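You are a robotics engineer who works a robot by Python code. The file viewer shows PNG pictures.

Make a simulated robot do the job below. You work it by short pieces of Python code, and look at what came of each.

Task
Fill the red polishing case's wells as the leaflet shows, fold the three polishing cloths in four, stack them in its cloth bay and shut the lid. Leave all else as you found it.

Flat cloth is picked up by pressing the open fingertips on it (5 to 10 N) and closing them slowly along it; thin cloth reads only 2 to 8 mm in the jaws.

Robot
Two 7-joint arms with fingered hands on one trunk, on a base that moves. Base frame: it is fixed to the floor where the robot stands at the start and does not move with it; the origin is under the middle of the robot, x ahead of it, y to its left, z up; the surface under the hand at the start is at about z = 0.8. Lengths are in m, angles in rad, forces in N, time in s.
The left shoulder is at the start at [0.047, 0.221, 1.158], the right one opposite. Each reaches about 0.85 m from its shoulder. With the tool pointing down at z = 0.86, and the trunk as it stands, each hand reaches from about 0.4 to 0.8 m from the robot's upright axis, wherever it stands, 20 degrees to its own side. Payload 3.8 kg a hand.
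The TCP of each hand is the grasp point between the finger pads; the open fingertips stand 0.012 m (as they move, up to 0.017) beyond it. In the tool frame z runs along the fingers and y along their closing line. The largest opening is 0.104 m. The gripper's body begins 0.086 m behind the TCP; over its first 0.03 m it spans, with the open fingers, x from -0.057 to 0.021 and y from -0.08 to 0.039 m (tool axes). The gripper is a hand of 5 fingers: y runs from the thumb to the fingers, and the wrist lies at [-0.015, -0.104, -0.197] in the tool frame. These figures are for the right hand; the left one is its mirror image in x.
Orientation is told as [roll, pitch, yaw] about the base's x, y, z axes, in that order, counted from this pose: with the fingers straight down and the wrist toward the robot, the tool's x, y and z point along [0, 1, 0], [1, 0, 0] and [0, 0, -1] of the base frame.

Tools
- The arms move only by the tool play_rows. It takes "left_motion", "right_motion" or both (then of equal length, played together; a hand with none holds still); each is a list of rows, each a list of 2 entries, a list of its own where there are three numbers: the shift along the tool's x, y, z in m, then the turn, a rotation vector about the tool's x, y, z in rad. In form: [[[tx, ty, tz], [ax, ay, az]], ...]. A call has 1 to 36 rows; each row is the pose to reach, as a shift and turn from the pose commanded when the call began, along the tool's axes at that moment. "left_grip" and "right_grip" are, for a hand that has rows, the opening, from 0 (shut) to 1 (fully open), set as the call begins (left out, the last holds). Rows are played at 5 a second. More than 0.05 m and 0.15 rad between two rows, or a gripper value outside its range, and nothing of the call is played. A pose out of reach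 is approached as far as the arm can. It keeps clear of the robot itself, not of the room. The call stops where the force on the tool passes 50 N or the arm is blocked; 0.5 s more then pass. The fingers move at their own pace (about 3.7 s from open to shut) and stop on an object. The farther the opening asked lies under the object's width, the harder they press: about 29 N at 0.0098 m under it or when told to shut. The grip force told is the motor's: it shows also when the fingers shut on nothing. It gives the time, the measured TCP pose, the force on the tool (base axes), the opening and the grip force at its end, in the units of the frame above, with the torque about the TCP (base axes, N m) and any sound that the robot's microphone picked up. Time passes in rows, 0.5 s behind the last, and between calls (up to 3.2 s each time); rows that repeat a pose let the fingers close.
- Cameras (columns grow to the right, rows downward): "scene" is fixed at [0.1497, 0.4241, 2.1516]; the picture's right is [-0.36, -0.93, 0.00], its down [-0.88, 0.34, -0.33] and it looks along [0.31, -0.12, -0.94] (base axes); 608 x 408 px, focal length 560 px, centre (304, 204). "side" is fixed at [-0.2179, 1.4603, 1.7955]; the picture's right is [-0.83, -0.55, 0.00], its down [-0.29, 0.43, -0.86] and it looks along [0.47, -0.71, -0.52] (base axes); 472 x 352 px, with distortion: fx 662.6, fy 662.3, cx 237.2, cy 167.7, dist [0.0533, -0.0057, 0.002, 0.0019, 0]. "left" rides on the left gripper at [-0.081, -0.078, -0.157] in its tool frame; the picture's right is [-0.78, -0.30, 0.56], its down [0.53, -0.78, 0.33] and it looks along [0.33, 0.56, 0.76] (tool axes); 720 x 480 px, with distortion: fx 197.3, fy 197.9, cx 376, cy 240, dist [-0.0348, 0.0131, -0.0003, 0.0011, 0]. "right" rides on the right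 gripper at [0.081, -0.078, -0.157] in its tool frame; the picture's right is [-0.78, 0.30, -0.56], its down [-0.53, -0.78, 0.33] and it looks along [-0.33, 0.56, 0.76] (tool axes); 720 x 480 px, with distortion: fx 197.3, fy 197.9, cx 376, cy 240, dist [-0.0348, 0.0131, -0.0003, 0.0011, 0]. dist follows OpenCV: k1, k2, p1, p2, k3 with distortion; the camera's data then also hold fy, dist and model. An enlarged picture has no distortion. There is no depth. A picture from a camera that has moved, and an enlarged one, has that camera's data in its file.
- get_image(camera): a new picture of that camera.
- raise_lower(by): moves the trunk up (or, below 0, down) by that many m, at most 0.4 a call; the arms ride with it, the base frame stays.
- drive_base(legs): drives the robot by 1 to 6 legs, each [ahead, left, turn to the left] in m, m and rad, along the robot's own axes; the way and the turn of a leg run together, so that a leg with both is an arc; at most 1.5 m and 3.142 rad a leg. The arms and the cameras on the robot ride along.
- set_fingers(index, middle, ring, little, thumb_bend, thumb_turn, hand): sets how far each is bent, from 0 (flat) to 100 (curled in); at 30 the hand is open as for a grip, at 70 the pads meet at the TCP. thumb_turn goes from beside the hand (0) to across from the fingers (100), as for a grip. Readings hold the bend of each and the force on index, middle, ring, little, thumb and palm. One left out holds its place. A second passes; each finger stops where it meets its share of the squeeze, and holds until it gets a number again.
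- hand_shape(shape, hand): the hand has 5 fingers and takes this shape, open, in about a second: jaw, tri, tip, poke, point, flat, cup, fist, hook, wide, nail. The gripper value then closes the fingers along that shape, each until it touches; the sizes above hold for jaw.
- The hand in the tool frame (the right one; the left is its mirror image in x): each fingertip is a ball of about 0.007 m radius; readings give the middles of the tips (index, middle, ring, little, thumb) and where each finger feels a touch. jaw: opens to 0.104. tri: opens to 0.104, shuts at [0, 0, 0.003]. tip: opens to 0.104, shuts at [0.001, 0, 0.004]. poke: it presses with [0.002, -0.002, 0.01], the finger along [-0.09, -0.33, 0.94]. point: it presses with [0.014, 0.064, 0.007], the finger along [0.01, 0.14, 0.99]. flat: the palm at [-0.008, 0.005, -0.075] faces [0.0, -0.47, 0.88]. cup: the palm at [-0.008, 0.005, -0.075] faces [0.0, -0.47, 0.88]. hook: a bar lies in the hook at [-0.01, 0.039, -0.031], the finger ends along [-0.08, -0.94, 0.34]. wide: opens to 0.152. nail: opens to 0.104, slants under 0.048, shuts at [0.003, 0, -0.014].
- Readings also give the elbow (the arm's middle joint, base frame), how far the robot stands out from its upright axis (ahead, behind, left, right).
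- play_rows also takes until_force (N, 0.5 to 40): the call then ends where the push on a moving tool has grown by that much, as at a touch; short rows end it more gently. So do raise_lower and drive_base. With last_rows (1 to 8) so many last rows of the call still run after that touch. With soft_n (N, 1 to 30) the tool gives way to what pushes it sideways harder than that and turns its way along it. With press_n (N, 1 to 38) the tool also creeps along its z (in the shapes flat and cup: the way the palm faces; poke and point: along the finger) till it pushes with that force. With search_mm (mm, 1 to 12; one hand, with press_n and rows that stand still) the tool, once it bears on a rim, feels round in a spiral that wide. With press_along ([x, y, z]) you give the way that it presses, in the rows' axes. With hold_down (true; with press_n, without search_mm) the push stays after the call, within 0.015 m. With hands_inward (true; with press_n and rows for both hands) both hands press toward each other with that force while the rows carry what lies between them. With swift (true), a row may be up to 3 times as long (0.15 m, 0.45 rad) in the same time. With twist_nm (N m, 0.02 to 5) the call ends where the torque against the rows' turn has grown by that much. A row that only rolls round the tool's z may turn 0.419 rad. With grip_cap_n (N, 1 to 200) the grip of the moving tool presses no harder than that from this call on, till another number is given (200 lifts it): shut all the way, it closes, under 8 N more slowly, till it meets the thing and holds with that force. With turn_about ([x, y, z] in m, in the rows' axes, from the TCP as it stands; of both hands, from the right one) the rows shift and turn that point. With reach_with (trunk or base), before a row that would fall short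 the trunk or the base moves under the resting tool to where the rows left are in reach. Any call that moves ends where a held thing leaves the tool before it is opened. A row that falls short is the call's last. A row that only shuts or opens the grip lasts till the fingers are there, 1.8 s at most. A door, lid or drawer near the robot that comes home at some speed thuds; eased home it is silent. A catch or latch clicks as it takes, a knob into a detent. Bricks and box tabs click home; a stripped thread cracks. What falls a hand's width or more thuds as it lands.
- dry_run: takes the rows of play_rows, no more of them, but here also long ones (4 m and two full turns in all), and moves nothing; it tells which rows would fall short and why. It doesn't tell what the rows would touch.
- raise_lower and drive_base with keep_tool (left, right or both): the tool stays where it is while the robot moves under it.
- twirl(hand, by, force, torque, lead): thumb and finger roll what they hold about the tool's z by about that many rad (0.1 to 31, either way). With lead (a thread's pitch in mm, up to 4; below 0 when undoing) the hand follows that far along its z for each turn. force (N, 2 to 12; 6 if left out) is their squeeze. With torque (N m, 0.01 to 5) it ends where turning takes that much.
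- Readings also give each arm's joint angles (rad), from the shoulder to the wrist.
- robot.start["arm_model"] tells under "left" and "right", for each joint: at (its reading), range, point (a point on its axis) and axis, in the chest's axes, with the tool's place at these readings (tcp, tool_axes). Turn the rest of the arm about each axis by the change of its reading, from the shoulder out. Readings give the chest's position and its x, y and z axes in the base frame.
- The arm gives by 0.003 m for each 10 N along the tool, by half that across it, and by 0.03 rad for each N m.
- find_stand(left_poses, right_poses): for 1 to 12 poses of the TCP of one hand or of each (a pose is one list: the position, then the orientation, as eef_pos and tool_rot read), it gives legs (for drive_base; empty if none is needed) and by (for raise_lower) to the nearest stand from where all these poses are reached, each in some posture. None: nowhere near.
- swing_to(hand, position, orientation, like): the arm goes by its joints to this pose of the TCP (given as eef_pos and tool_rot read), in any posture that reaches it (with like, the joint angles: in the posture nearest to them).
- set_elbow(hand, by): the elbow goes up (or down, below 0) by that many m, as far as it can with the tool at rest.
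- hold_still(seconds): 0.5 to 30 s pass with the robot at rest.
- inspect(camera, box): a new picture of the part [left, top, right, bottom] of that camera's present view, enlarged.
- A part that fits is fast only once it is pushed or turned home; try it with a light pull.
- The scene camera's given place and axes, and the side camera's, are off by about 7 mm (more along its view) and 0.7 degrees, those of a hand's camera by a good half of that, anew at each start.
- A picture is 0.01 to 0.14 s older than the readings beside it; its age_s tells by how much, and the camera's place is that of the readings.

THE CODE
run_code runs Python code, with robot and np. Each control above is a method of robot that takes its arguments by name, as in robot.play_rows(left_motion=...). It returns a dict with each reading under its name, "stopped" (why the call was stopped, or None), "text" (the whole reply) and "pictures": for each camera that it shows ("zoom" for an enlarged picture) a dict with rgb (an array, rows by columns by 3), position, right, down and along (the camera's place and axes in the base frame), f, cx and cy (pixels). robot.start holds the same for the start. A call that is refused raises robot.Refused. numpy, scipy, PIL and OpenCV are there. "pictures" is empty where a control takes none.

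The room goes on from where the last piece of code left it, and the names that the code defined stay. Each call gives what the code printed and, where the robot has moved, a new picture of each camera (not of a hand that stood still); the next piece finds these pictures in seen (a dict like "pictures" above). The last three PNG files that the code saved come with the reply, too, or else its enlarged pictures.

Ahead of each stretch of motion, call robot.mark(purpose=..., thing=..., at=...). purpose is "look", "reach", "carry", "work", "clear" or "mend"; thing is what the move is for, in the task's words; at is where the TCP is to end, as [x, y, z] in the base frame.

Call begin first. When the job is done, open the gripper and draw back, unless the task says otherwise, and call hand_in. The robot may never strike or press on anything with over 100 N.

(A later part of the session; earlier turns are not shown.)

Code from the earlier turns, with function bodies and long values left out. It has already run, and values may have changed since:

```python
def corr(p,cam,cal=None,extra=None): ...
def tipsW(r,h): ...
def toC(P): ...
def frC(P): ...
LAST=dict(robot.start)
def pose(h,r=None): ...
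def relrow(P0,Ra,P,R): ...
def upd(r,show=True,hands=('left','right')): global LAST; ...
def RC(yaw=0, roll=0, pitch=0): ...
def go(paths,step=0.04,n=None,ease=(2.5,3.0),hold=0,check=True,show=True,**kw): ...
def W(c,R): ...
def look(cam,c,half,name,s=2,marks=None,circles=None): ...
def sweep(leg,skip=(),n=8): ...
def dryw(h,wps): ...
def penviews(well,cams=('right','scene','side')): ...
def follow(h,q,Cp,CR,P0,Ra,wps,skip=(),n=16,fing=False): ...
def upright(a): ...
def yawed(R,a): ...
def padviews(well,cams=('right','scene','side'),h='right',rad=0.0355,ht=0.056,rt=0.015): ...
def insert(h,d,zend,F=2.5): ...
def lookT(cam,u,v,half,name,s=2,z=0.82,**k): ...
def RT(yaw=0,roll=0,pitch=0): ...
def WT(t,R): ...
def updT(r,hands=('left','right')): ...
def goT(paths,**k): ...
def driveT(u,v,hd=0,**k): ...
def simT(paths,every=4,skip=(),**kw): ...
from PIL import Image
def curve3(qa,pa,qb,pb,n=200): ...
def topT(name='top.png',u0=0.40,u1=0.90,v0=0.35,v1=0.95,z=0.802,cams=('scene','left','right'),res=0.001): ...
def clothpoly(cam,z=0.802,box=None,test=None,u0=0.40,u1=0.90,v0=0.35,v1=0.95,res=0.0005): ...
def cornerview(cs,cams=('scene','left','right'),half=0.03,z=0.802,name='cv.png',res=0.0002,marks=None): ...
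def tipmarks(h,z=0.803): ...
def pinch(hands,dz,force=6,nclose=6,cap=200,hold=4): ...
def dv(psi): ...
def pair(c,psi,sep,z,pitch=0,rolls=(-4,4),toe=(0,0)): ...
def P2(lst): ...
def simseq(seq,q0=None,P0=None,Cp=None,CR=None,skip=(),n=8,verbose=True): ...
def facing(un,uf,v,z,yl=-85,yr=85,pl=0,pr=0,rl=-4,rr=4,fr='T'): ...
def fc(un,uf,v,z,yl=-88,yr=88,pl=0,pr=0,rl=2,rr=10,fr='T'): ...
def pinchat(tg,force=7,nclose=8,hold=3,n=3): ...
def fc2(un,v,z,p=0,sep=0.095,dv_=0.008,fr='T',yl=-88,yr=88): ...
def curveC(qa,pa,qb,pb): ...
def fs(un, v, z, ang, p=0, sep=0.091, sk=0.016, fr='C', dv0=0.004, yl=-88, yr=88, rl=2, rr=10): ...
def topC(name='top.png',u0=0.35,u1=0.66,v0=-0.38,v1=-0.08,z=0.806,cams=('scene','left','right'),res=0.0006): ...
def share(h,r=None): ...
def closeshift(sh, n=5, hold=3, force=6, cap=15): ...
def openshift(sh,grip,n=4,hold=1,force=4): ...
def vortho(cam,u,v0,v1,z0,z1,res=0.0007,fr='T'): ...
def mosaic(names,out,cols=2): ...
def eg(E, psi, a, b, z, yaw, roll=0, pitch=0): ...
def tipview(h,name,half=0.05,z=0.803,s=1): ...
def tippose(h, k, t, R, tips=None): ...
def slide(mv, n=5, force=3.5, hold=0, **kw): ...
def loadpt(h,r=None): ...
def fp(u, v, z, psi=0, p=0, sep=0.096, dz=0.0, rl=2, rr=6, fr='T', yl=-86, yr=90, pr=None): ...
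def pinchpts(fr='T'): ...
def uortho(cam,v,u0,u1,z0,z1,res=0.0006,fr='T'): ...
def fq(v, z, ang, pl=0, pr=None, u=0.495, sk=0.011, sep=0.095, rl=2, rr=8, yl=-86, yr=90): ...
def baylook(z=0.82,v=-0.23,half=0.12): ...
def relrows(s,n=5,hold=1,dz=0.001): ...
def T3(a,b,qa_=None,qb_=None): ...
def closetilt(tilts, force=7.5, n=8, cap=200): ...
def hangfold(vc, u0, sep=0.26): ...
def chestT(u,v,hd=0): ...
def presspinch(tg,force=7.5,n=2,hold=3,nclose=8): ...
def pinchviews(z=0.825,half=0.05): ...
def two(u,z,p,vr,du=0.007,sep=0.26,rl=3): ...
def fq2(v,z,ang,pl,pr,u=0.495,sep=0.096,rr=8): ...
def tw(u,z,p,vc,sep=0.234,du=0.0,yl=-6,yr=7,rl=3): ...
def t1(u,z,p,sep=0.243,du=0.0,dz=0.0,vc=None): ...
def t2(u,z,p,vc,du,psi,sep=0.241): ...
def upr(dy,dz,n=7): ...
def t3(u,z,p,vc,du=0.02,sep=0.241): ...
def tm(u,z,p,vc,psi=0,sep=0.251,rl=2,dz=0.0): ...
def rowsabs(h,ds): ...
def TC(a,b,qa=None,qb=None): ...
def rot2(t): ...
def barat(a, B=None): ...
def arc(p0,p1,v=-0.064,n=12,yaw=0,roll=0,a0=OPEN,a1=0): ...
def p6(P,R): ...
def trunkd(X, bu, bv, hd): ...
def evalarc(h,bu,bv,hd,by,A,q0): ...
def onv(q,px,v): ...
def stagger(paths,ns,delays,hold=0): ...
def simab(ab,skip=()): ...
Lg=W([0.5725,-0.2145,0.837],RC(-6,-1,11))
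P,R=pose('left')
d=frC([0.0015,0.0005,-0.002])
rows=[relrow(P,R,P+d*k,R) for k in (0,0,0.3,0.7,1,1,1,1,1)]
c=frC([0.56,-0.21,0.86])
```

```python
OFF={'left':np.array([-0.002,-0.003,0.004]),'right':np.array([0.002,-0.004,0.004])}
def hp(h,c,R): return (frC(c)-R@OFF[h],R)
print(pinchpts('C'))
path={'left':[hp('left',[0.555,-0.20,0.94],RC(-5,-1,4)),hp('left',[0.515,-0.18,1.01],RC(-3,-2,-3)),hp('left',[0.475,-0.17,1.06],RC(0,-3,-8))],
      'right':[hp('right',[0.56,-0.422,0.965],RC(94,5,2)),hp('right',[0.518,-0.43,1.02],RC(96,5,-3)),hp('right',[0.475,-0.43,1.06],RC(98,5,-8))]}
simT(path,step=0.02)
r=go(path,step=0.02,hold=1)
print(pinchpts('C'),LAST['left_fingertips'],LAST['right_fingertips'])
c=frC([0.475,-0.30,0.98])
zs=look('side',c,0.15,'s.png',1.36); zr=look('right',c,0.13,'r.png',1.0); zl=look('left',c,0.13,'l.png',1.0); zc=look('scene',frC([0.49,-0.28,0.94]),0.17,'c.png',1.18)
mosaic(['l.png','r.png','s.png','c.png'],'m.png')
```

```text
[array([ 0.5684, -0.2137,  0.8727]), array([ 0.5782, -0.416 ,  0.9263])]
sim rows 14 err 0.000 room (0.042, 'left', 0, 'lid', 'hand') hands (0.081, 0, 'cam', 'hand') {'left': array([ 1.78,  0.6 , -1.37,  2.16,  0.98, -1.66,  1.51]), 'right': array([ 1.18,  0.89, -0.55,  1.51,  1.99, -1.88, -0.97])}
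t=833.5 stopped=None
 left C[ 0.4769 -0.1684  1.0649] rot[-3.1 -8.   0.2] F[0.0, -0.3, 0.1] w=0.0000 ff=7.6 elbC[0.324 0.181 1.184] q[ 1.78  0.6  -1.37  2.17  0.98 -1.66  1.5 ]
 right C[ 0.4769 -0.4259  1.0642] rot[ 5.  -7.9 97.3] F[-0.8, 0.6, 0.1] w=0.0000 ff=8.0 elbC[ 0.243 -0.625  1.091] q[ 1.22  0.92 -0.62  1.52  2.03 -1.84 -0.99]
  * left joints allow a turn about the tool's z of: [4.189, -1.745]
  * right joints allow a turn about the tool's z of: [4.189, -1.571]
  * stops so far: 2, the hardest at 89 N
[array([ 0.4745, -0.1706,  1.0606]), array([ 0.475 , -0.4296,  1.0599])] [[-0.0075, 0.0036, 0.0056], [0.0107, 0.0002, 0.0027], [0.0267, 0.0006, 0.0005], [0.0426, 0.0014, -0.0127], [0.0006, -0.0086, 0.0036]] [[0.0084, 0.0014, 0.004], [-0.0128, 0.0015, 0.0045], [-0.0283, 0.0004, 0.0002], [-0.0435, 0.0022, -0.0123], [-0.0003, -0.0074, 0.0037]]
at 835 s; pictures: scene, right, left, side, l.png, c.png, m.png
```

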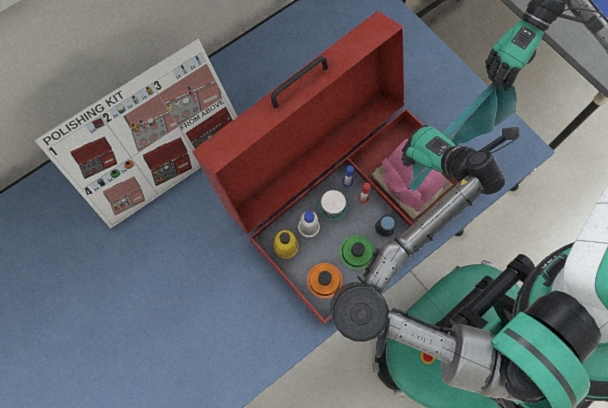

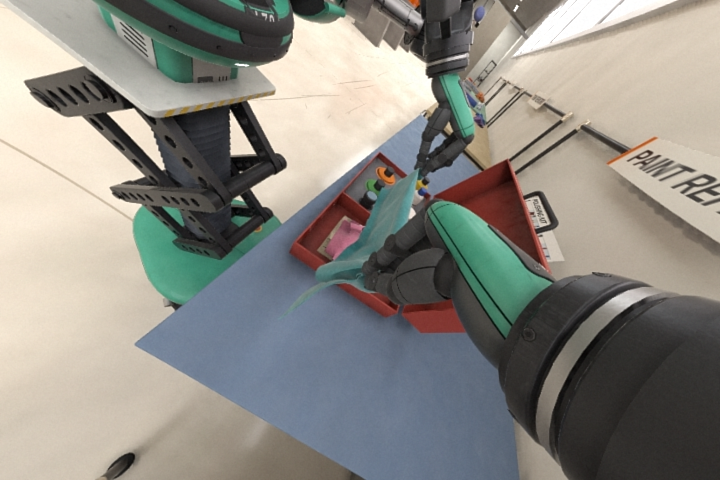

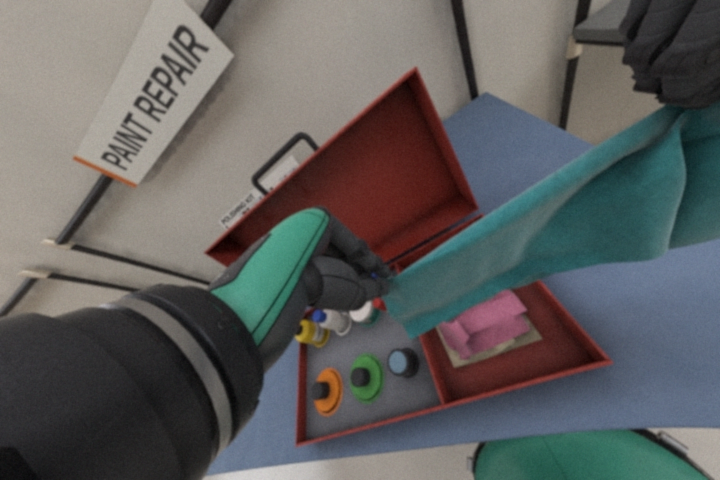

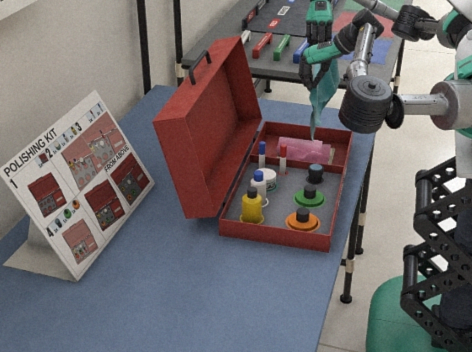

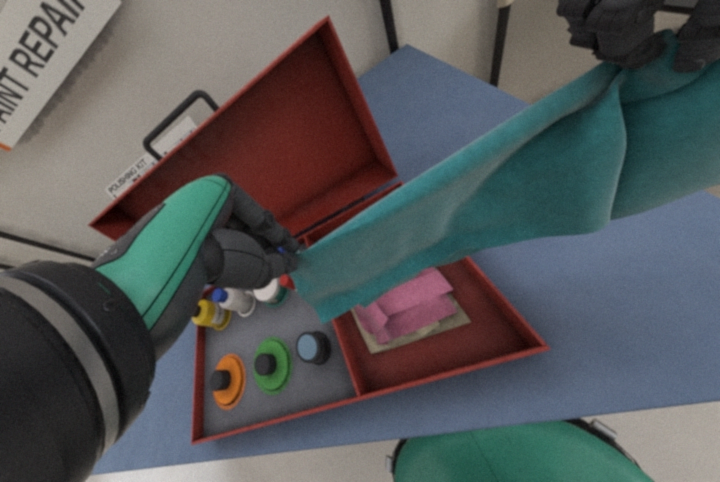

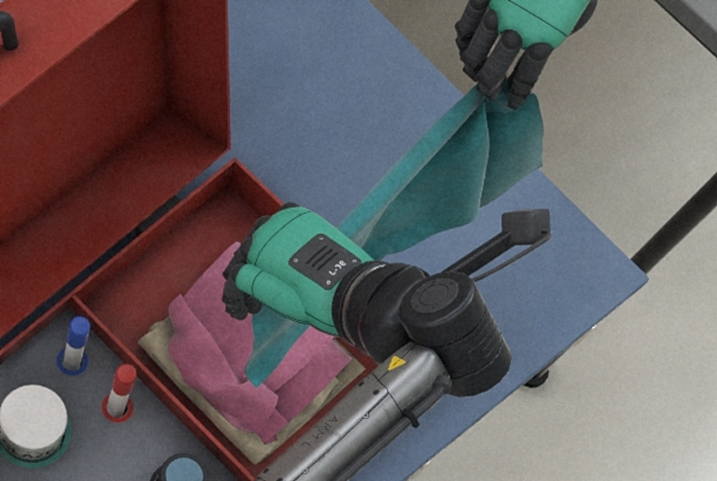

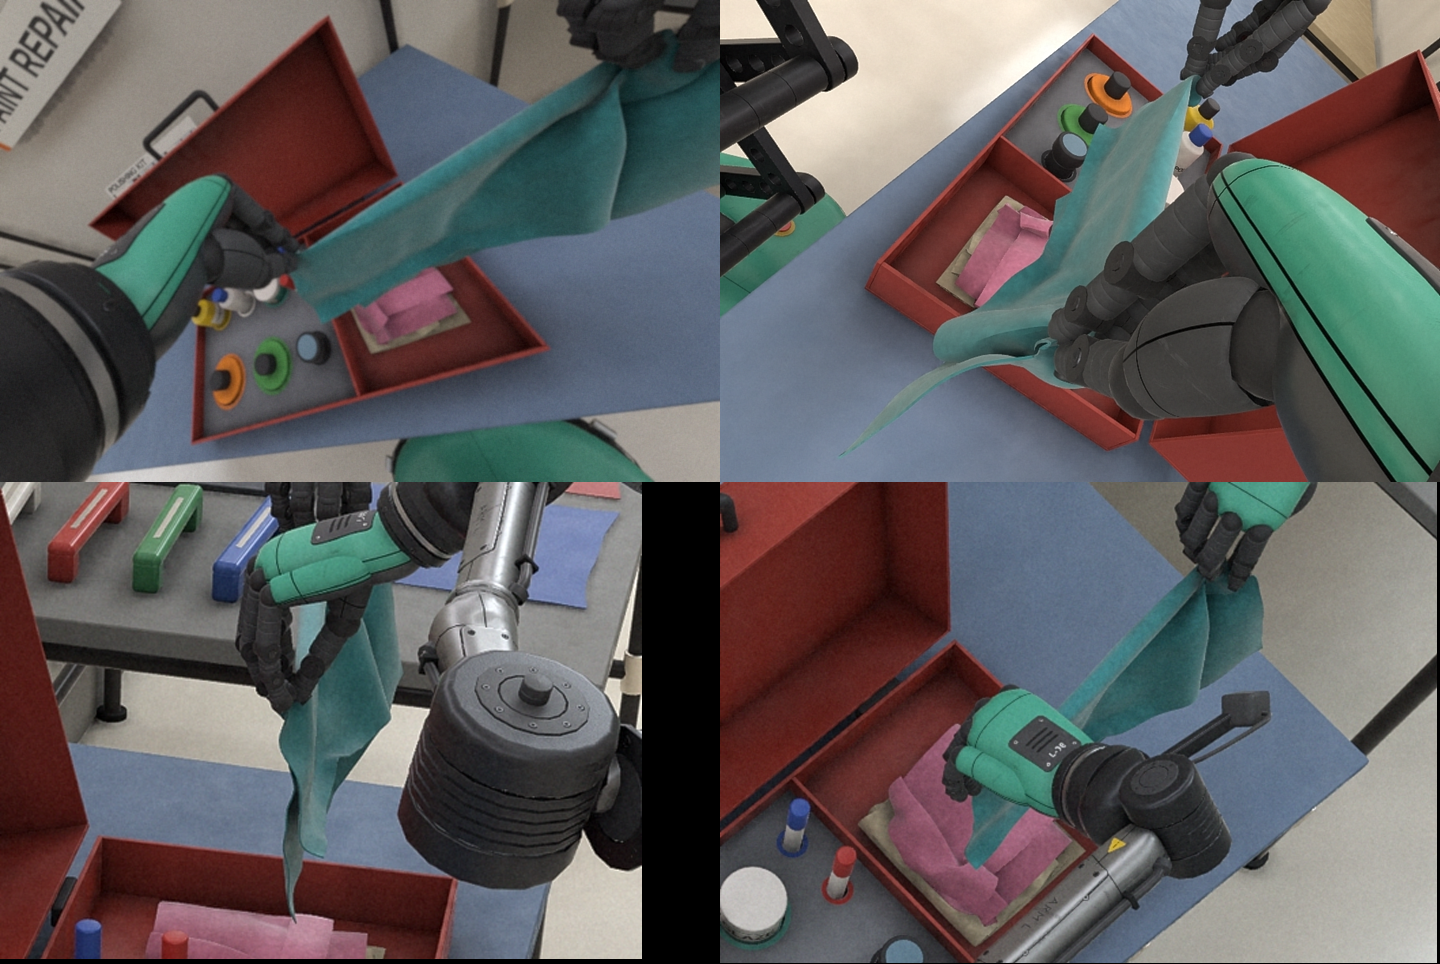

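```python
zl=look('left',frC([0.475,-0.42,0.98]),0.10,'l.png',1.0); zr=look('right',frC([0.47,-0.42,0.97]),0.09,'r.png',1.0)
zs=look('side',frC([0.475,-0.28,0.98]),0.12,'s.png',1.9); zc=look('scene',frC([0.47,-0.40,0.99]),0.10,'c.png',1.18)
mosaic(['l.png','r.png'],'m.png')
v1=vortho('left',0.475,-0.52,-0.12,0.86,1.10,fr='C'); v2=vortho('scene',0.475,-0.52,-0.12,0.86,1.10,fr='C')
Image.fromarray(np.concatenate([v1,v2],1)).save('v.png')
Image.open('s.png').save('s2.png'); Image.open('m.png').save('m2.png')
```

```text
at 835 s; pictures: v.png, s2.png, m2.png
```

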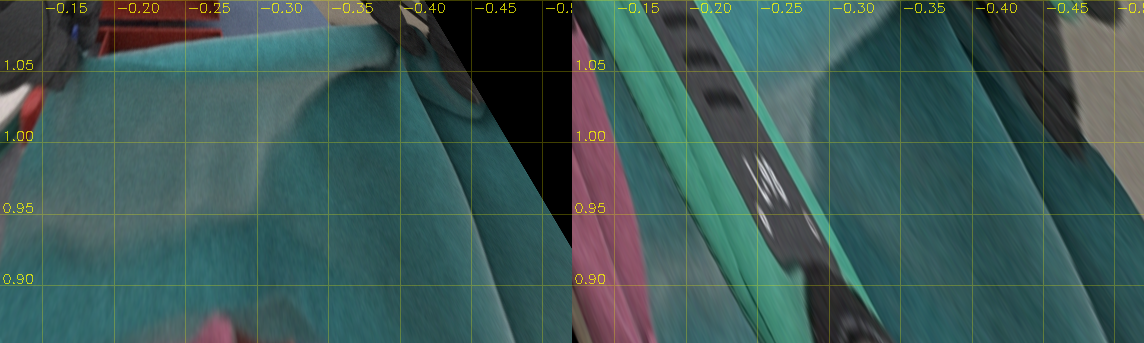

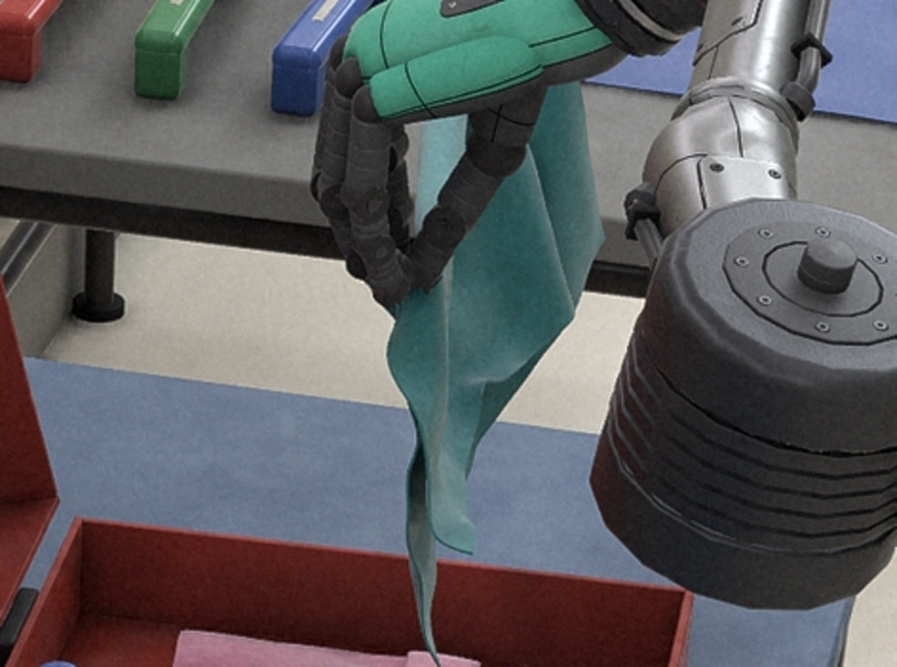

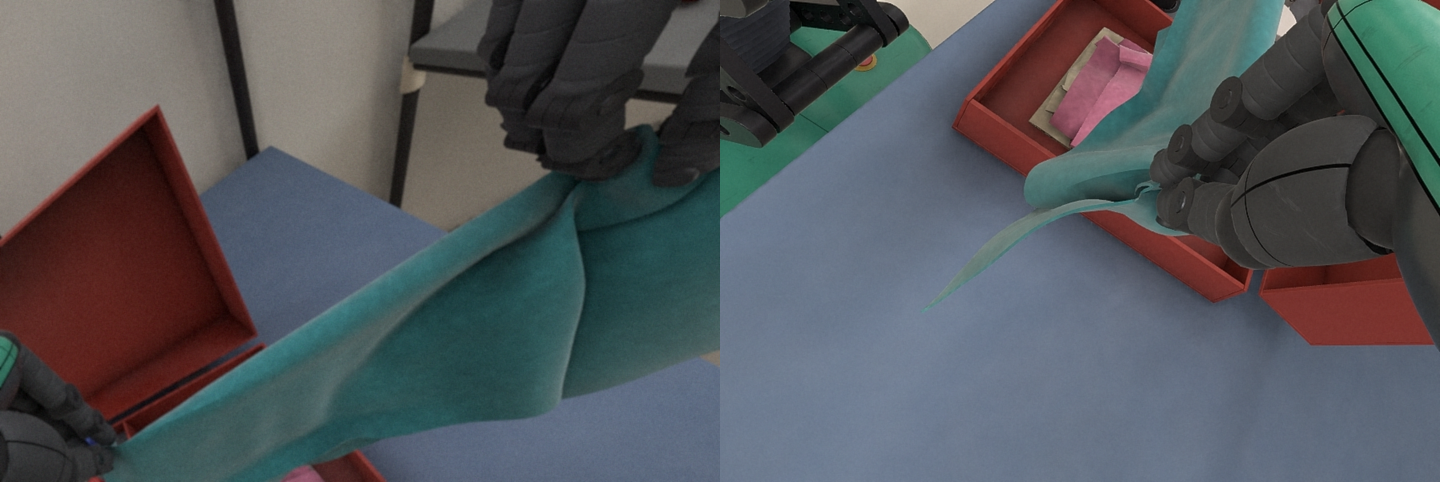

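```python
zs=look('side',frC([0.475,-0.19,0.92]),0.07,'s.png',1.5); zl=look('left',frC([0.475,-0.20,0.92]),0.07,'l.png',1.0)
zc=look('scene',frC([0.475,-0.20,0.92]),0.08,'c.png',1.18); zr=look('right',frC([0.475,-0.22,0.92]),0.08,'r.png',1.0)
mosaic(['l.png','r.png','s.png','c.png'],'m.png')
zs2=look('side',frC([0.45,-0.44,0.95]),0.09,'s2.png',1.5); zc2=look('scene',frC([0.46,-0.43,0.96]),0.09,'c2.png',1.18)
mosaic(['s2.png','c2.png'],'m2.png'); Image.open('m.png').save('m.png')
```

```text
at 835 s; pictures: c2.png, m2.png, m.png
```

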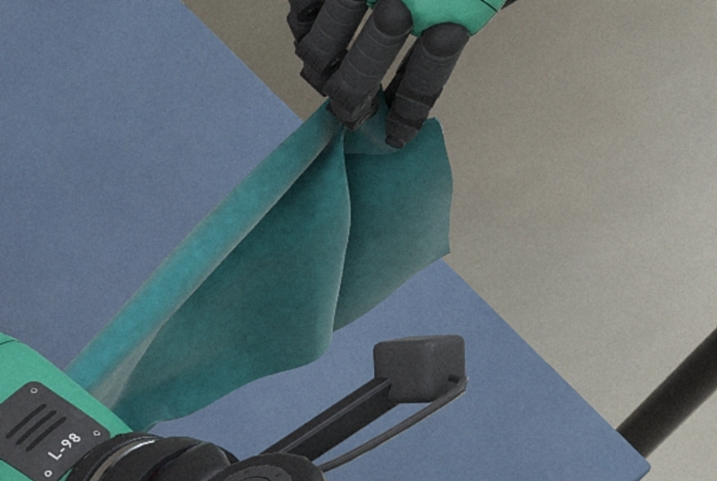

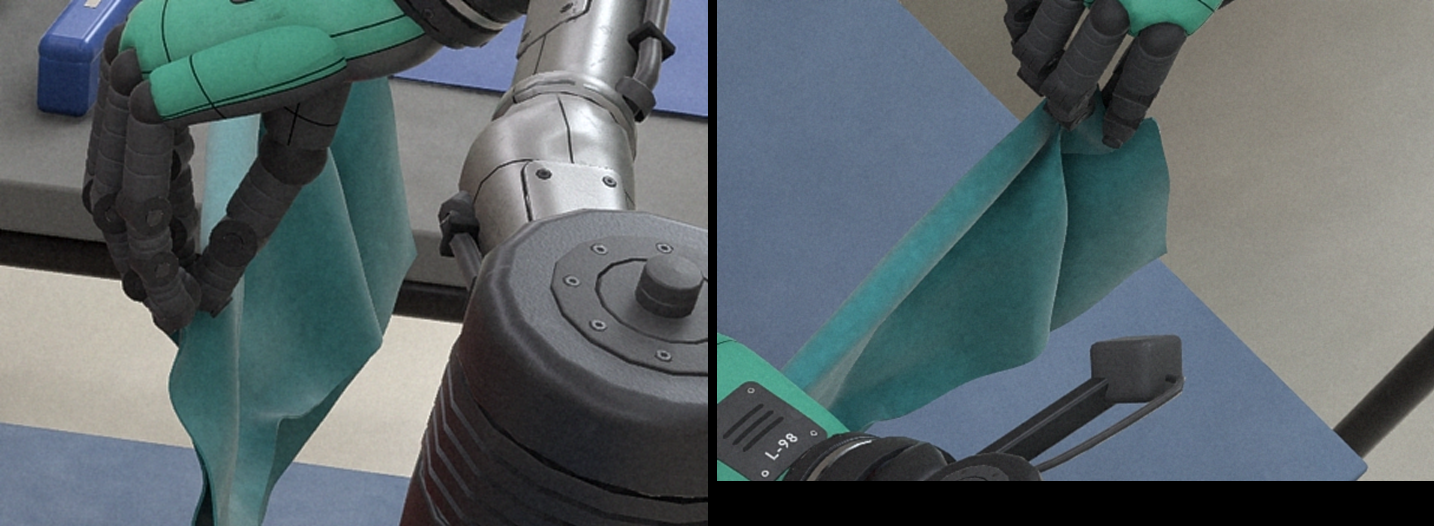

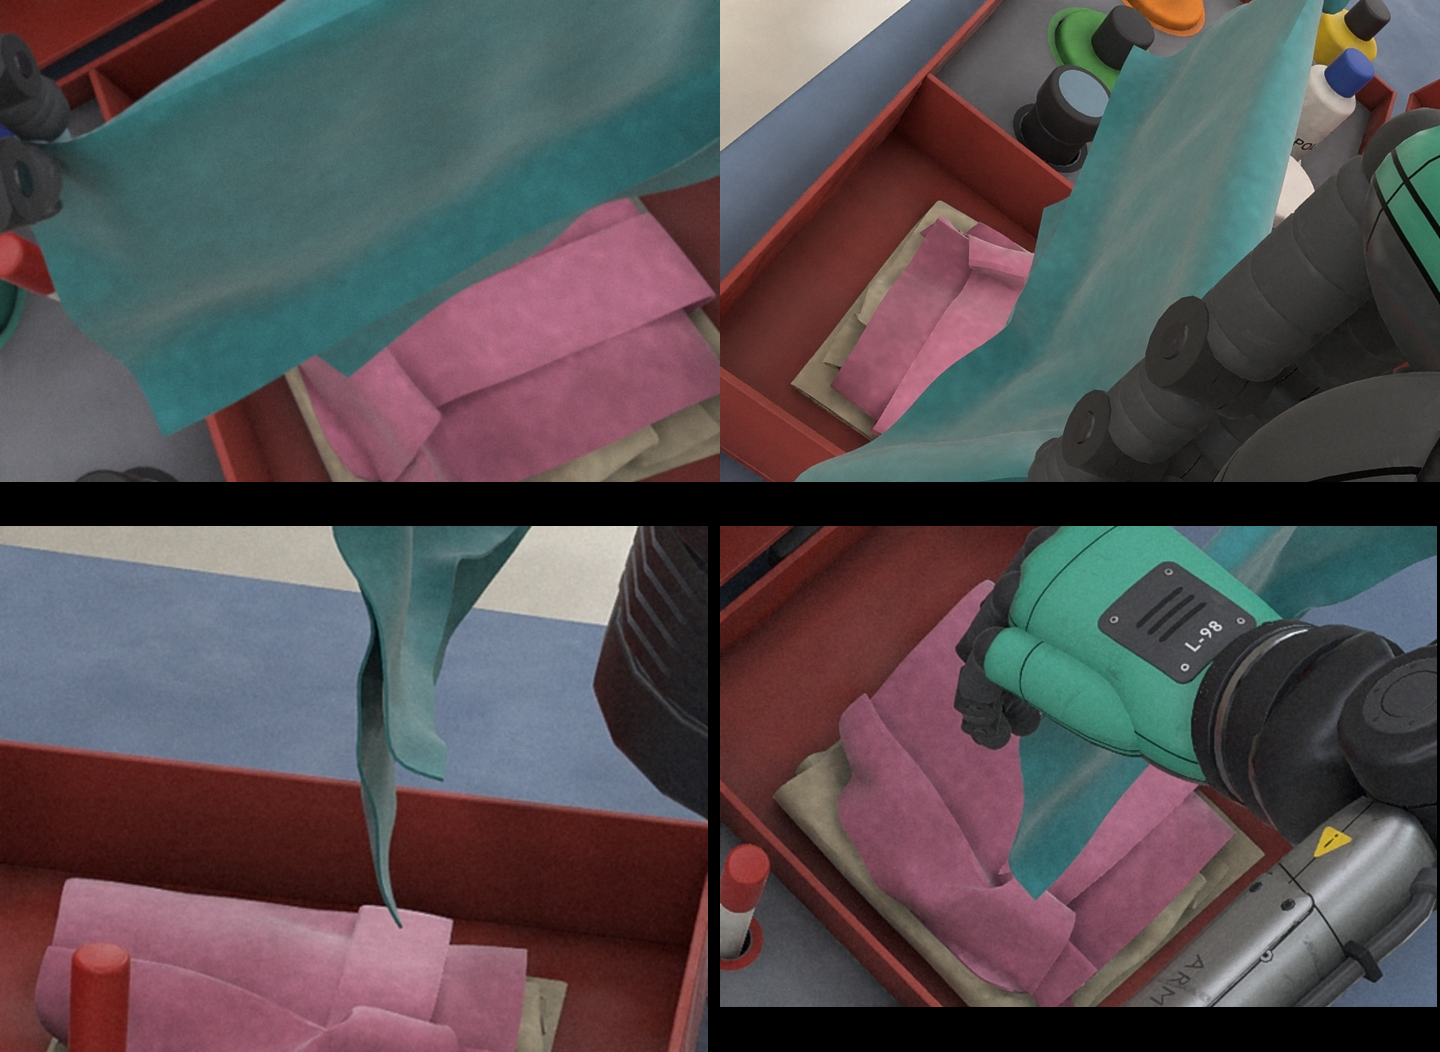

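```python
qS=corr(zs,'side'); qL=corr(zl,'left'); qC=corr(zc,'scene'); qR=corr(zr,'right')
print('inner-left',TC((444,253),(315,373),qS,qC),TC((444,253),(413,45),qS,qR),TC((444,253),(163,434),qS,qL))
print('outer-left',TC((402,401),(324,208),qS,qR),TC((402,401),(350,376),qS,qL))
q2s=corr(zs2,'side'); q2c=corr(zc2,'scene')
print('right corner',TC((416,255),(450,253),q2s,q2c),'ridge bottom',TC((382,343),(328,352),q2s,q2c))
zc=look('scene',frC([0.49,-0.20,0.84]),0.075,'c.png',1.9); zl=look('left',frC([0.47,-0.21,0.83]),0.07,'l.png',1.6); zs=look('side',frC([0.49,-0.20,0.84]),0.07,'s.png',2.4)
```

```text
inner-left (array([ 0.4436, -0.1389,  0.9533]), 0.0005) (array([ 0.4436, -0.1356,  0.9551]), 0.0008) (array([ 0.4433, -0.1382,  0.9537]), 0.0003)
outer-left (array([ 0.4572, -0.1746,  0.8814]), 0.0007) (array([ 0.4567, -0.1784,  0.8791]), 0.0002)
right corner (array([ 0.4308, -0.4806,  0.9372]), 0.0003) ridge bottom (array([ 0.4342, -0.4011,  0.9349]), 0.0005)
at 835 s; pictures: c.png, l.png, s.png
```

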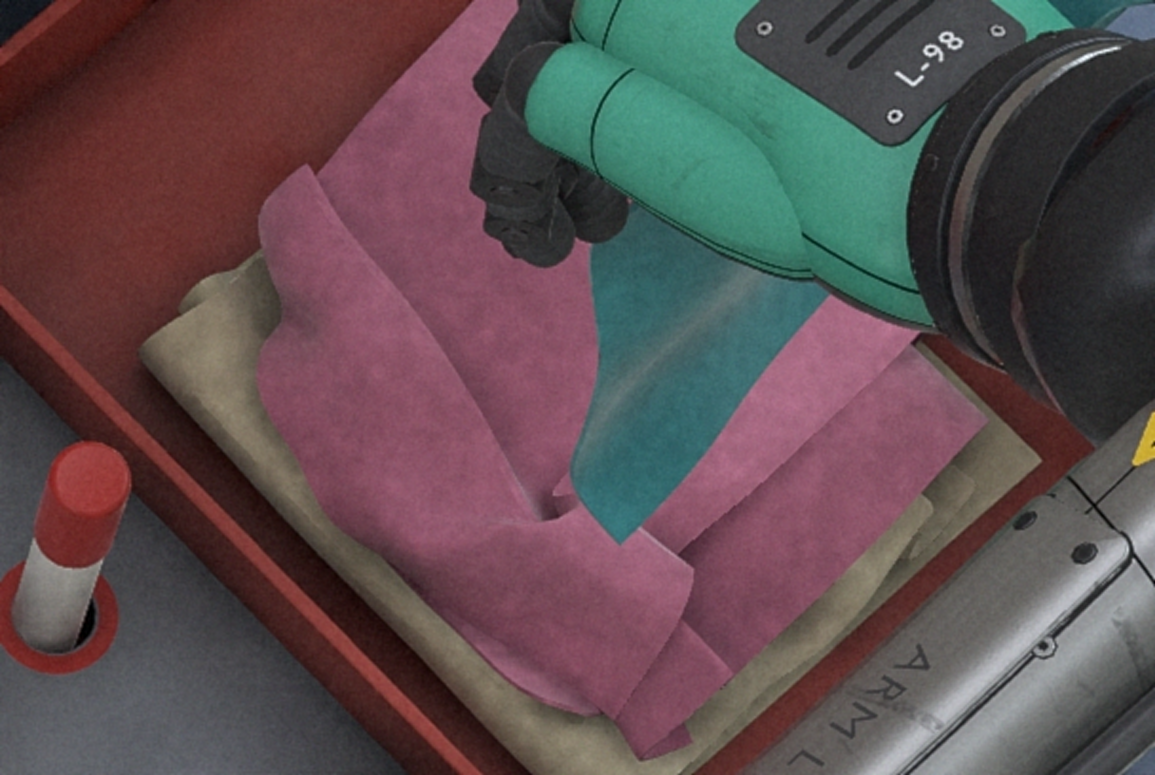

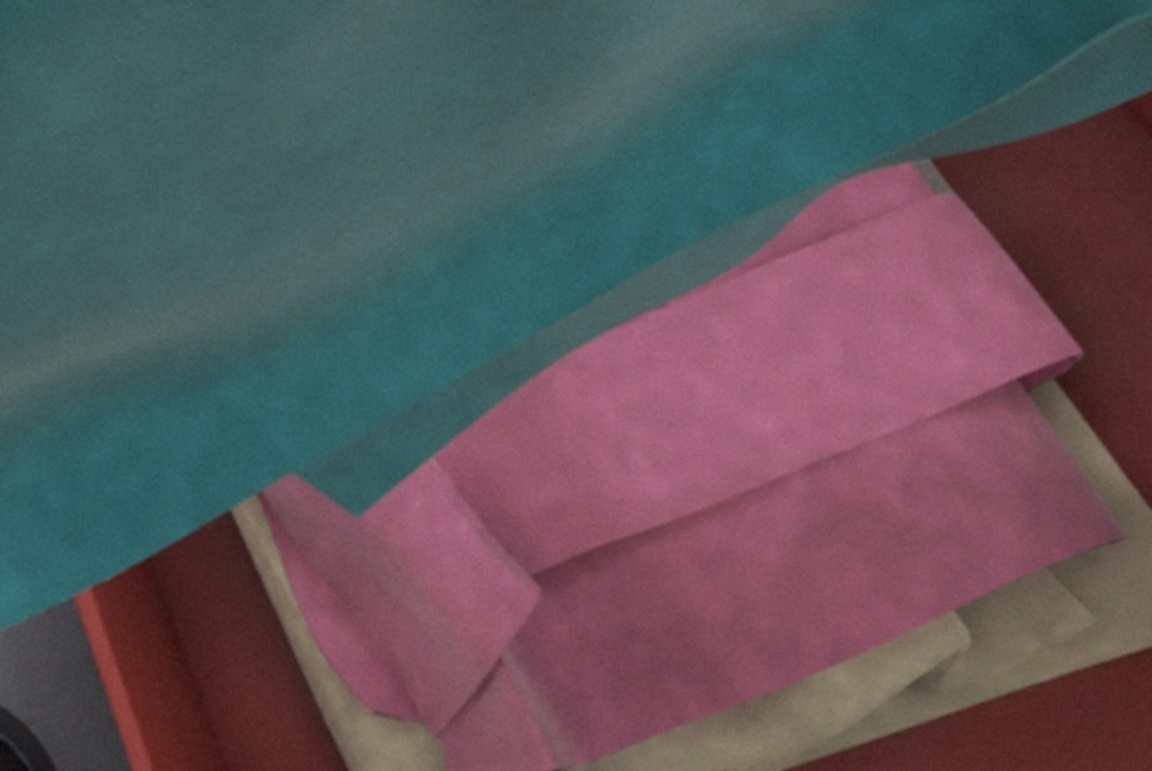

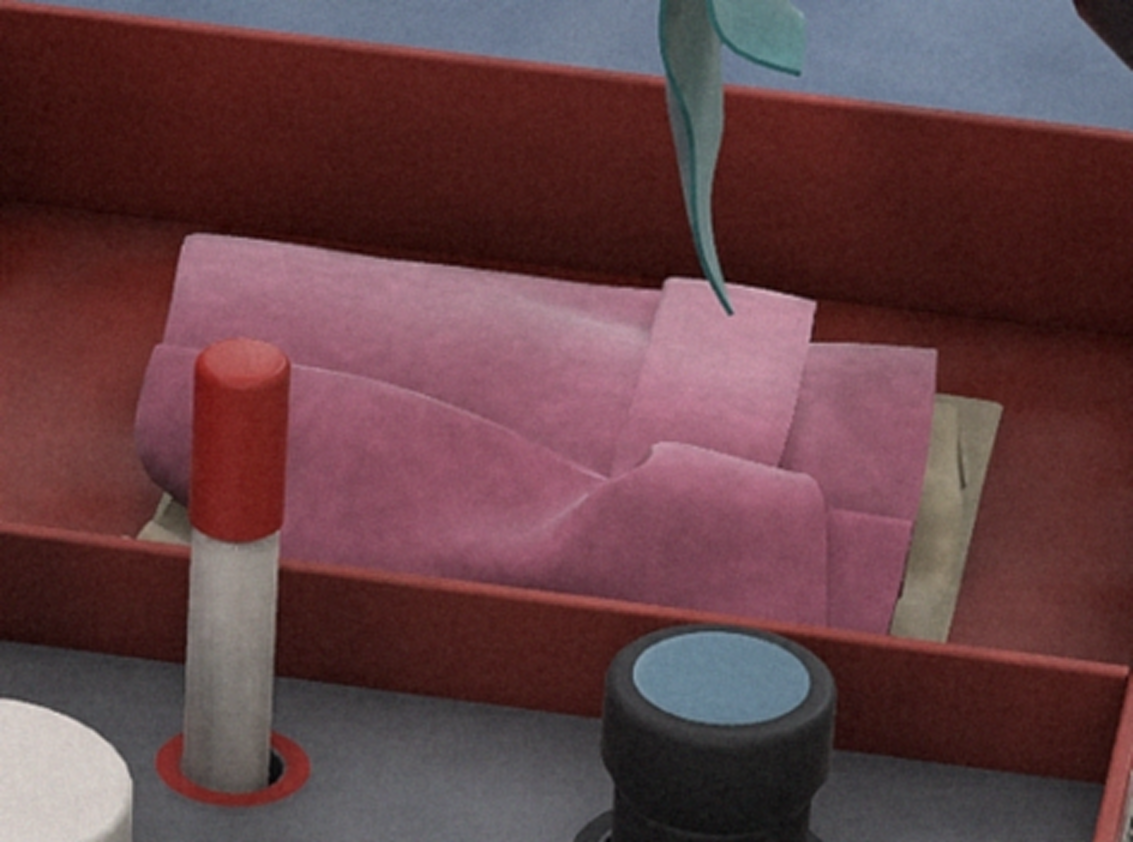

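```python
for yr,pr0,pr1 in [(150,0,10),(140,0,8),(160,5,18)]:
    seq=[('untwist',(hp('left',[0.44,-0.215,1.065],RC(-8,-4,-10)),hp('right',[0.43,-0.48,1.03],RC(yr,5,pr0)))),
     ('touch',(hp('left',[0.425,-0.22,1.03],RC(-10,-4,-8)),hp('right',[0.41,-0.483,0.965],RC(yr,5,pr0)))),
     ('mid',(hp('left',[0.50,-0.228,0.96],RC(-10,-4,-4)),hp('right',[0.51,-0.483,0.885],RC(yr,5,(pr0+pr1)/2)))),
     ('end',(hp('left',[0.575,-0.24,0.885],RC(-10,-4,-2)),hp('right',[0.60,-0.48,0.818],RC(yr,8,pr1)))),
     ('face',(W([0.50,-0.36,0.92],RC(-55,0,-5)),hp('right',[0.60,-0.48,0.818],RC(92,6,3)))),
     ('pinch',(W([0.465,-0.46,0.815],RC(-86,2,-1)),hp('right',[0.60,-0.48,0.818],RC(92,6,3))))]
    print(yr,pr0,pr1); simseq(seq)
```

```text
150 0 10
untwist  err 0.000 (0.204, 'right', 'lid', 'hand') (0.157, 'cam', 'fing') [ 1.79  0.51 -1.36  2.22  0.96 -1.65  1.53] [ 1.97  1.02 -1.73  1.55  2.27 -2.01 -1.92]
touch    err 0.000 (0.204, 'right', 'case', 'hand') (0.163, 'cam', 'hand') [ 1.74  0.52 -1.41  2.26  0.92 -1.61  1.55] [ 1.88  1.1  -1.78  1.67  2.2  -1.88 -1.96]
mid      err 0.000 (0.136, 'right', 'table', 'hand') (0.166, 'fing', 'hand') [ 1.63  0.48 -1.52  1.98  0.84 -1.39  1.4 ] [ 1.73  0.78 -1.83  1.2   2.07 -1.77 -2.2 ]
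end      err 0.007 (0.053, 'left', 'lid', 'hand') (0.093, 'cam', 'fore') [ 1.53  0.36 -1.59  1.61  0.79 -1.17  1.27] [ 1.53  0.2  -1.87  0.19  1.98 -1.8  -2.61]
face     err 0.010 (0.064, 'left', 'lid', 'hand') (0.041, 'cam', 'elbow') [ 1.59  0.2  -1.59  1.59  1.08 -0.88  0.59] [ 1.47  0.28 -1.66  0.03  2.25 -1.64 -1.88]
pinch    err 0.004 (0.066, 'left', 'table', 'hand') (0.034, 'cam', 'elbow') [ 1.39 -0.23 -1.62  0.96  1.5  -0.77 -0.38] [ 1.47  0.28 -1.66  0.03  2.25 -1.64 -1.88]
140 0 8
untwist  err 0.000 (0.204, 'right', 'lid', 'hand') (0.157, 'cam', 'fing') [ 1.79  0.51 -1.36  2.22  0.96 -1.65  1.53] [ 1.77  1.06 -1.45  1.56  2.23 -2.01 -1.73]
touch    err 0.000 (0.205, 'right', 'case', 'hand') (0.166, 'cam', 'hand') [ 1.74  0.52 -1.41  2.26  0.92 -1.61  1.55] [ 1.66  1.15 -1.5   1.67  2.16 -1.88 -1.79]
mid      err 0.000 (0.136, 'right', 'table', 'hand') (0.166, 'fing', 'hand') [ 1.63  0.48 -1.52  1.98  0.84 -1.39  1.4 ] [ 1.58  0.82 -1.57  1.18  1.99 -1.81 -2.03]
end      err 0.015 (0.053, 'left', 'lid', 'hand') (0.108, 'cam', 'fore') [ 1.53  0.36 -1.59  1.61  0.79 -1.17  1.27] [ 1.51  0.31 -1.64  0.33  1.86 -1.81 -2.39]
face     err 0.015 (0.064, 'left', 'lid', 'hand') (0.042, 'cam', 'elbow') [ 1.59  0.2  -1.59  1.59  1.08 -0.88  0.59] [ 1.47  0.28 -1.44  0.03  2.04 -1.64 -1.88]
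pinch    err 0.004 (0.066, 'left', 'table', 'hand') (0.036, 'cam', 'elbow') [ 1.39 -0.23 -1.62  0.96  1.5  -0.77 -0.38] [ 1.47  0.28 -1.44  0.03  2.04 -1.64 -1.88]
160 5 18
untwist  err 0.000 (0.205, 'right', 'lid', 'hand') (0.154, 'cam', 'hand') [ 1.79  0.51 -1.36  2.22  0.96 -1.65  1.53] [ 2.04  1.01 -1.79  1.64  2.2  -2.01 -2.05]
touch    err 0.000 (0.201, 'right', 'case', 'hand') (0.156, 'cam', 'hand') [ 1.74  0.52 -1.41  2.26  0.92 -1.61  1.55] [ 1.96  1.09 -1.84  1.76  2.11 -1.88 -2.07]
mid      err 0.000 (0.133, 'right', 'case', 'hand') (0.166, 'fing', 'hand') [ 1.63  0.48 -1.52  1.98  0.84 -1.39  1.4 ] [ 1.8   0.82 -1.88  1.36  1.97 -1.71 -2.28]
end      err 0.000 (0.053, 'left', 'lid', 'hand') (0.119, 'cam', 'fore') [ 1.53  0.36 -1.59  1.61  0.79 -1.17  1.27] [ 1.63  0.46 -1.91  0.77  1.89 -1.62 -2.49]
face     err 0.004 (0.063, 'right', 'table', 'hand') (0.041, 'cam', 'elbow') [ 1.59  0.2  -1.59  1.59  1.08 -0.88  0.59] [ 1.47  0.28 -1.66  0.03  2.25 -1.64 -1.88]
pinch    err 0.004 (0.066, 'left', 'table', 'hand') (0.034, 'cam', 'elbow') [ 1.39 -0.23 -1.62  0.96  1.5  -0.77 -0.38] [ 1.47  0.28 -1.66  0.03  2.25 -1.64 -1.88]
at 835 s; pictures: none, as the robot has not moved
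```

```python
pl=hp('left',[0.435,-0.215,1.06],RC(-8,-4,-10)); pr=hp('right',[0.405,-0.478,1.01],RC(152,5,8))
path={'left':[pl],'right':[hp('right',[0.44,-0.452,1.04],RC(122,5,2)),pr]}
simT(path,step=0.035); 
robot.mark(purpose='mend',thing='teal polishing cloth (lay its right end flat on the bench)',at=frC([0.57,-0.478,0.82]).tolist())
r=go(path,step=0.035,hold=1)
a,b=pinchpts('C'); print(a,b,np.linalg.norm(a-b),LAST['left_fingertips'],LAST['right_fingertips'])
c=frC([0.41,-0.44,0.94])
zs=look('side',c,0.13,'s.png',1.36); zr=look('right',c,0.10,'r.png',1.0); zl=look('left',c,0.13,'l.png',1.0); zc=look('scene',frC([0.42,-0.40,0.94]),0.15,'c.png',1.18)
mosaic(['l.png','r.png','s.png','c.png'],'m.png')
```

```text
sim rows 13 err 0.000 room (0.199, 'right', 0, 'lid', 'hand') hands (0.146, 6, 'cam', 'hand') {'left': array([ 1.79,  0.51, -1.37,  2.24,  0.96, -1.65,  1.54]), 'right': array([ 1.68,  1.13, -1.36,  1.8 ,  2.08, -2.01, -1.82])}
t=838.1 stopped=None
 left C[ 0.4377 -0.213   1.0636] rot[ -4. -10.  -7.] F[-0.2, -0.3, 0.1] w=0.0000 ff=8.0 elbC[0.336 0.156 1.186] q[ 1.78  0.51 -1.37  2.24  0.95 -1.66  1.55]
 right C[ 0.4019 -0.4748  1.0127] rot[  5.    7.8 152.8] F[-0.6, 0.8, 0.5] w=0.0000 ff=8.3 elbC[ 0.212 -0.656  1.158] q[ 1.66  1.13 -1.34  1.8   2.07 -2.01 -1.82]
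  * left joints allow a turn about the tool's z of: [4.189, -2.269]
  * right joints allow a turn about the tool's z of: [2.269, -1.222]
  * stops so far: 2, the hardest at 89 N
[ 0.4352 -0.215   1.0593] [ 0.4048 -0.4789  1.0095] 0.2702962396569177 [[-0.0075, 0.0036, 0.0056], [0.0107, 0.0002, 0.0027], [0.0267, 0.0006, 0.0005], [0.0426, 0.0014, -0.0127], [0.0006, -0.0086, 0.0036]] [[0.0084, 0.0014, 0.004], [-0.0117, 0.0014, 0.0043], [-0.0271, -0.0005, -0.0001], [-0.0435, 0.0022, -0.0123], [-0.0003, -0.0074, 0.0037]]
at 839 s; pictures: scene, right, left, side, l.png, c.png, m.png
```

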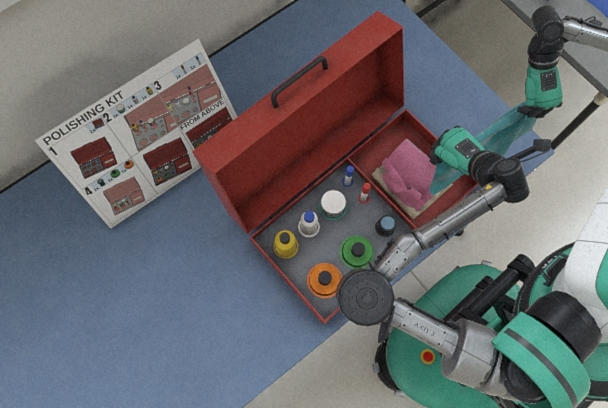

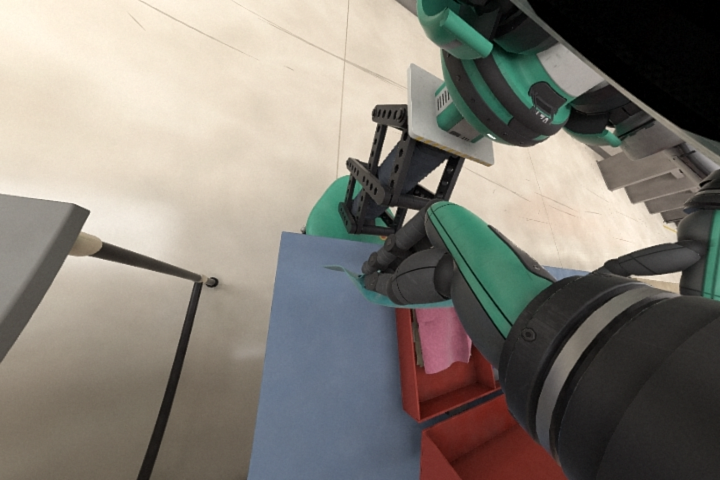

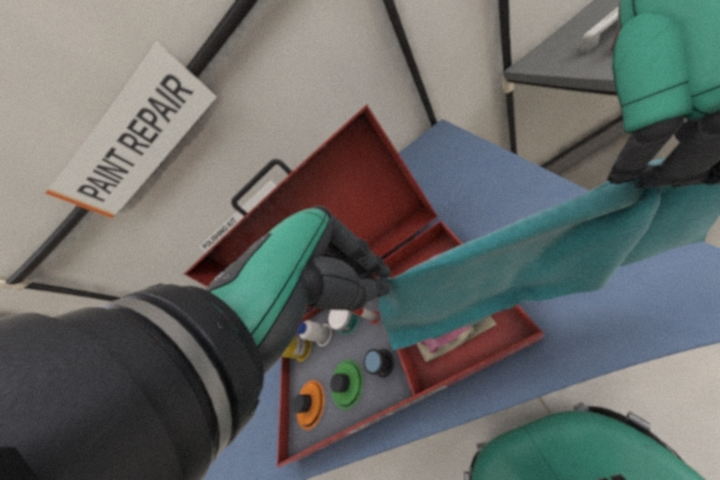

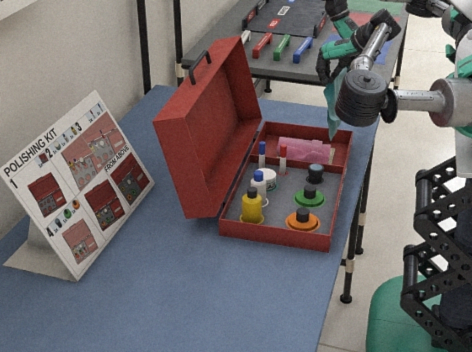

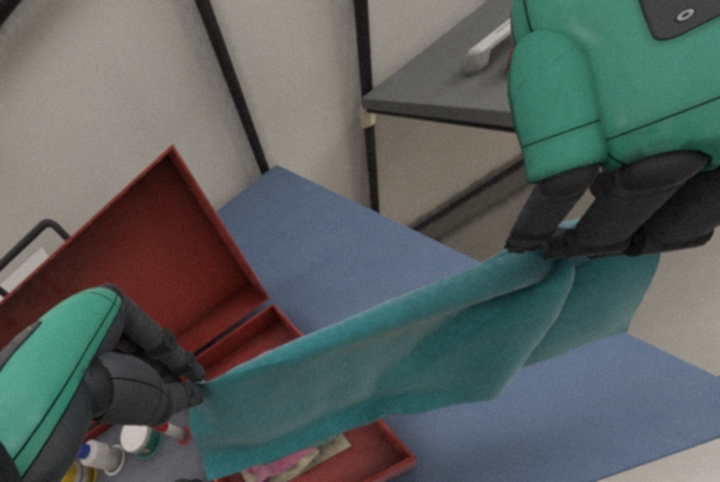

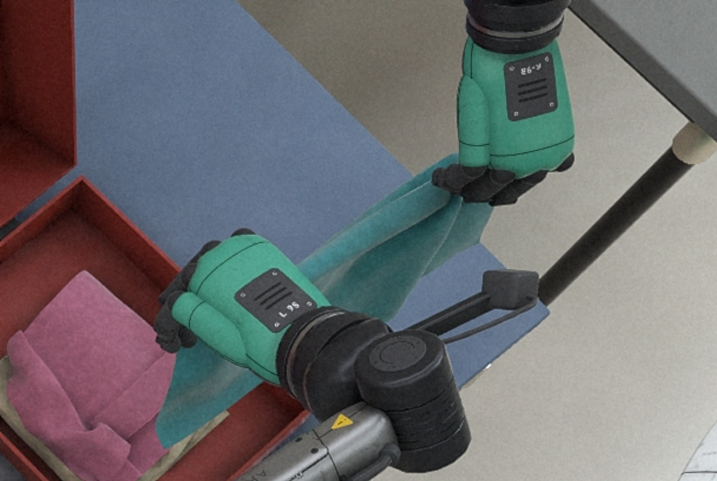

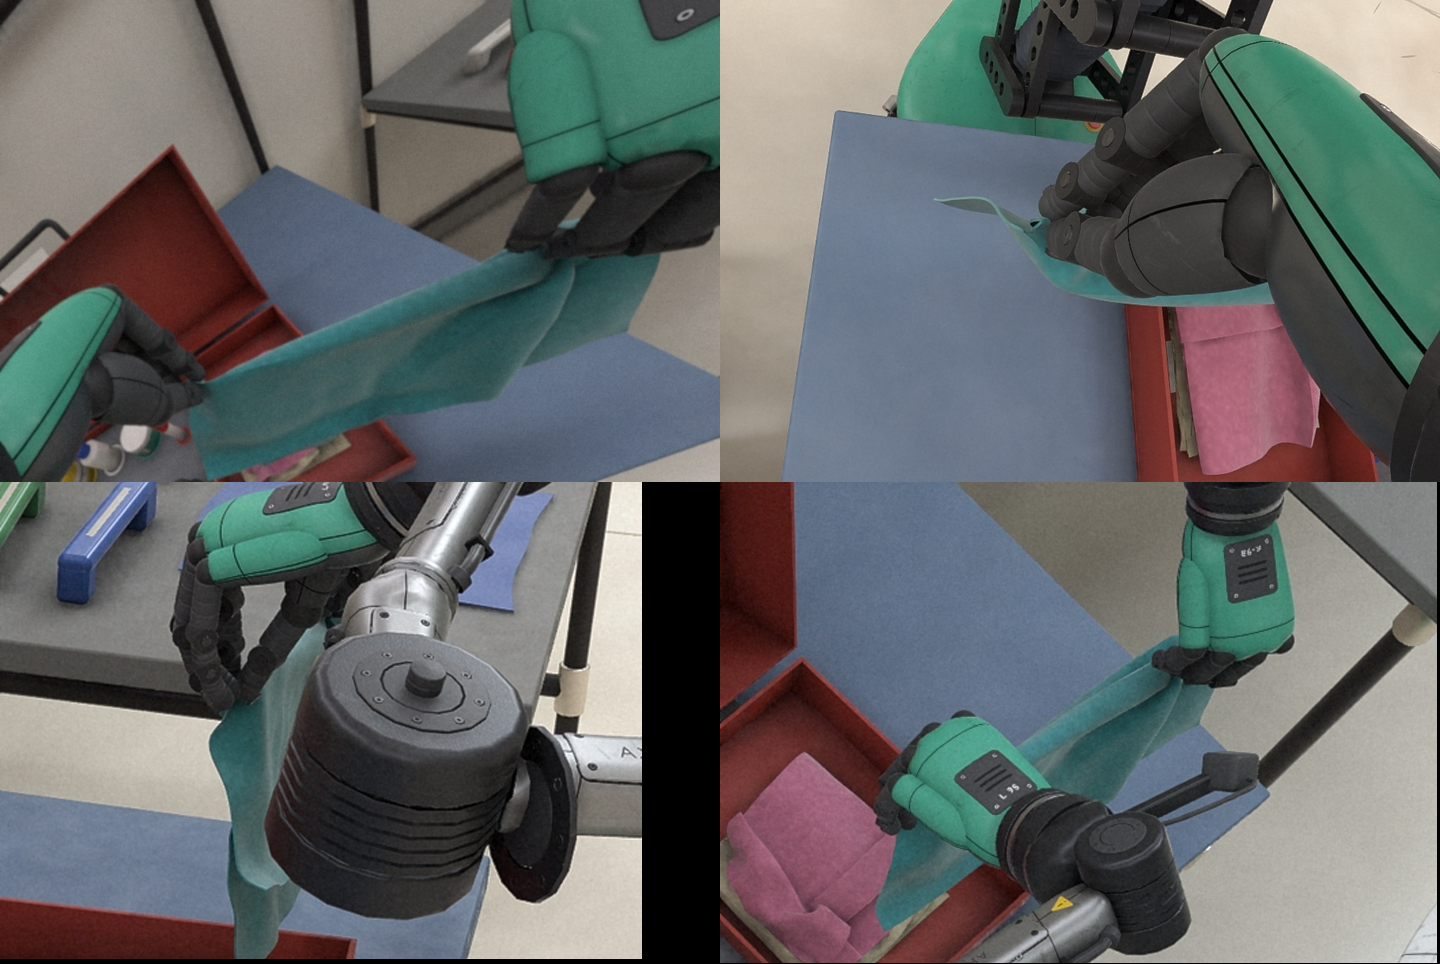

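```python
zl=look('left',frC([0.40,-0.455,0.90]),0.07,'l.png',1.6); zc=look('scene',frC([0.40,-0.46,0.91]),0.07,'c.png',1.6); zr=look('right',frC([0.40,-0.48,0.92]),0.06,'r.png',1.3)
```

```text
at 839 s; pictures: l.png, c.png, r.png
```

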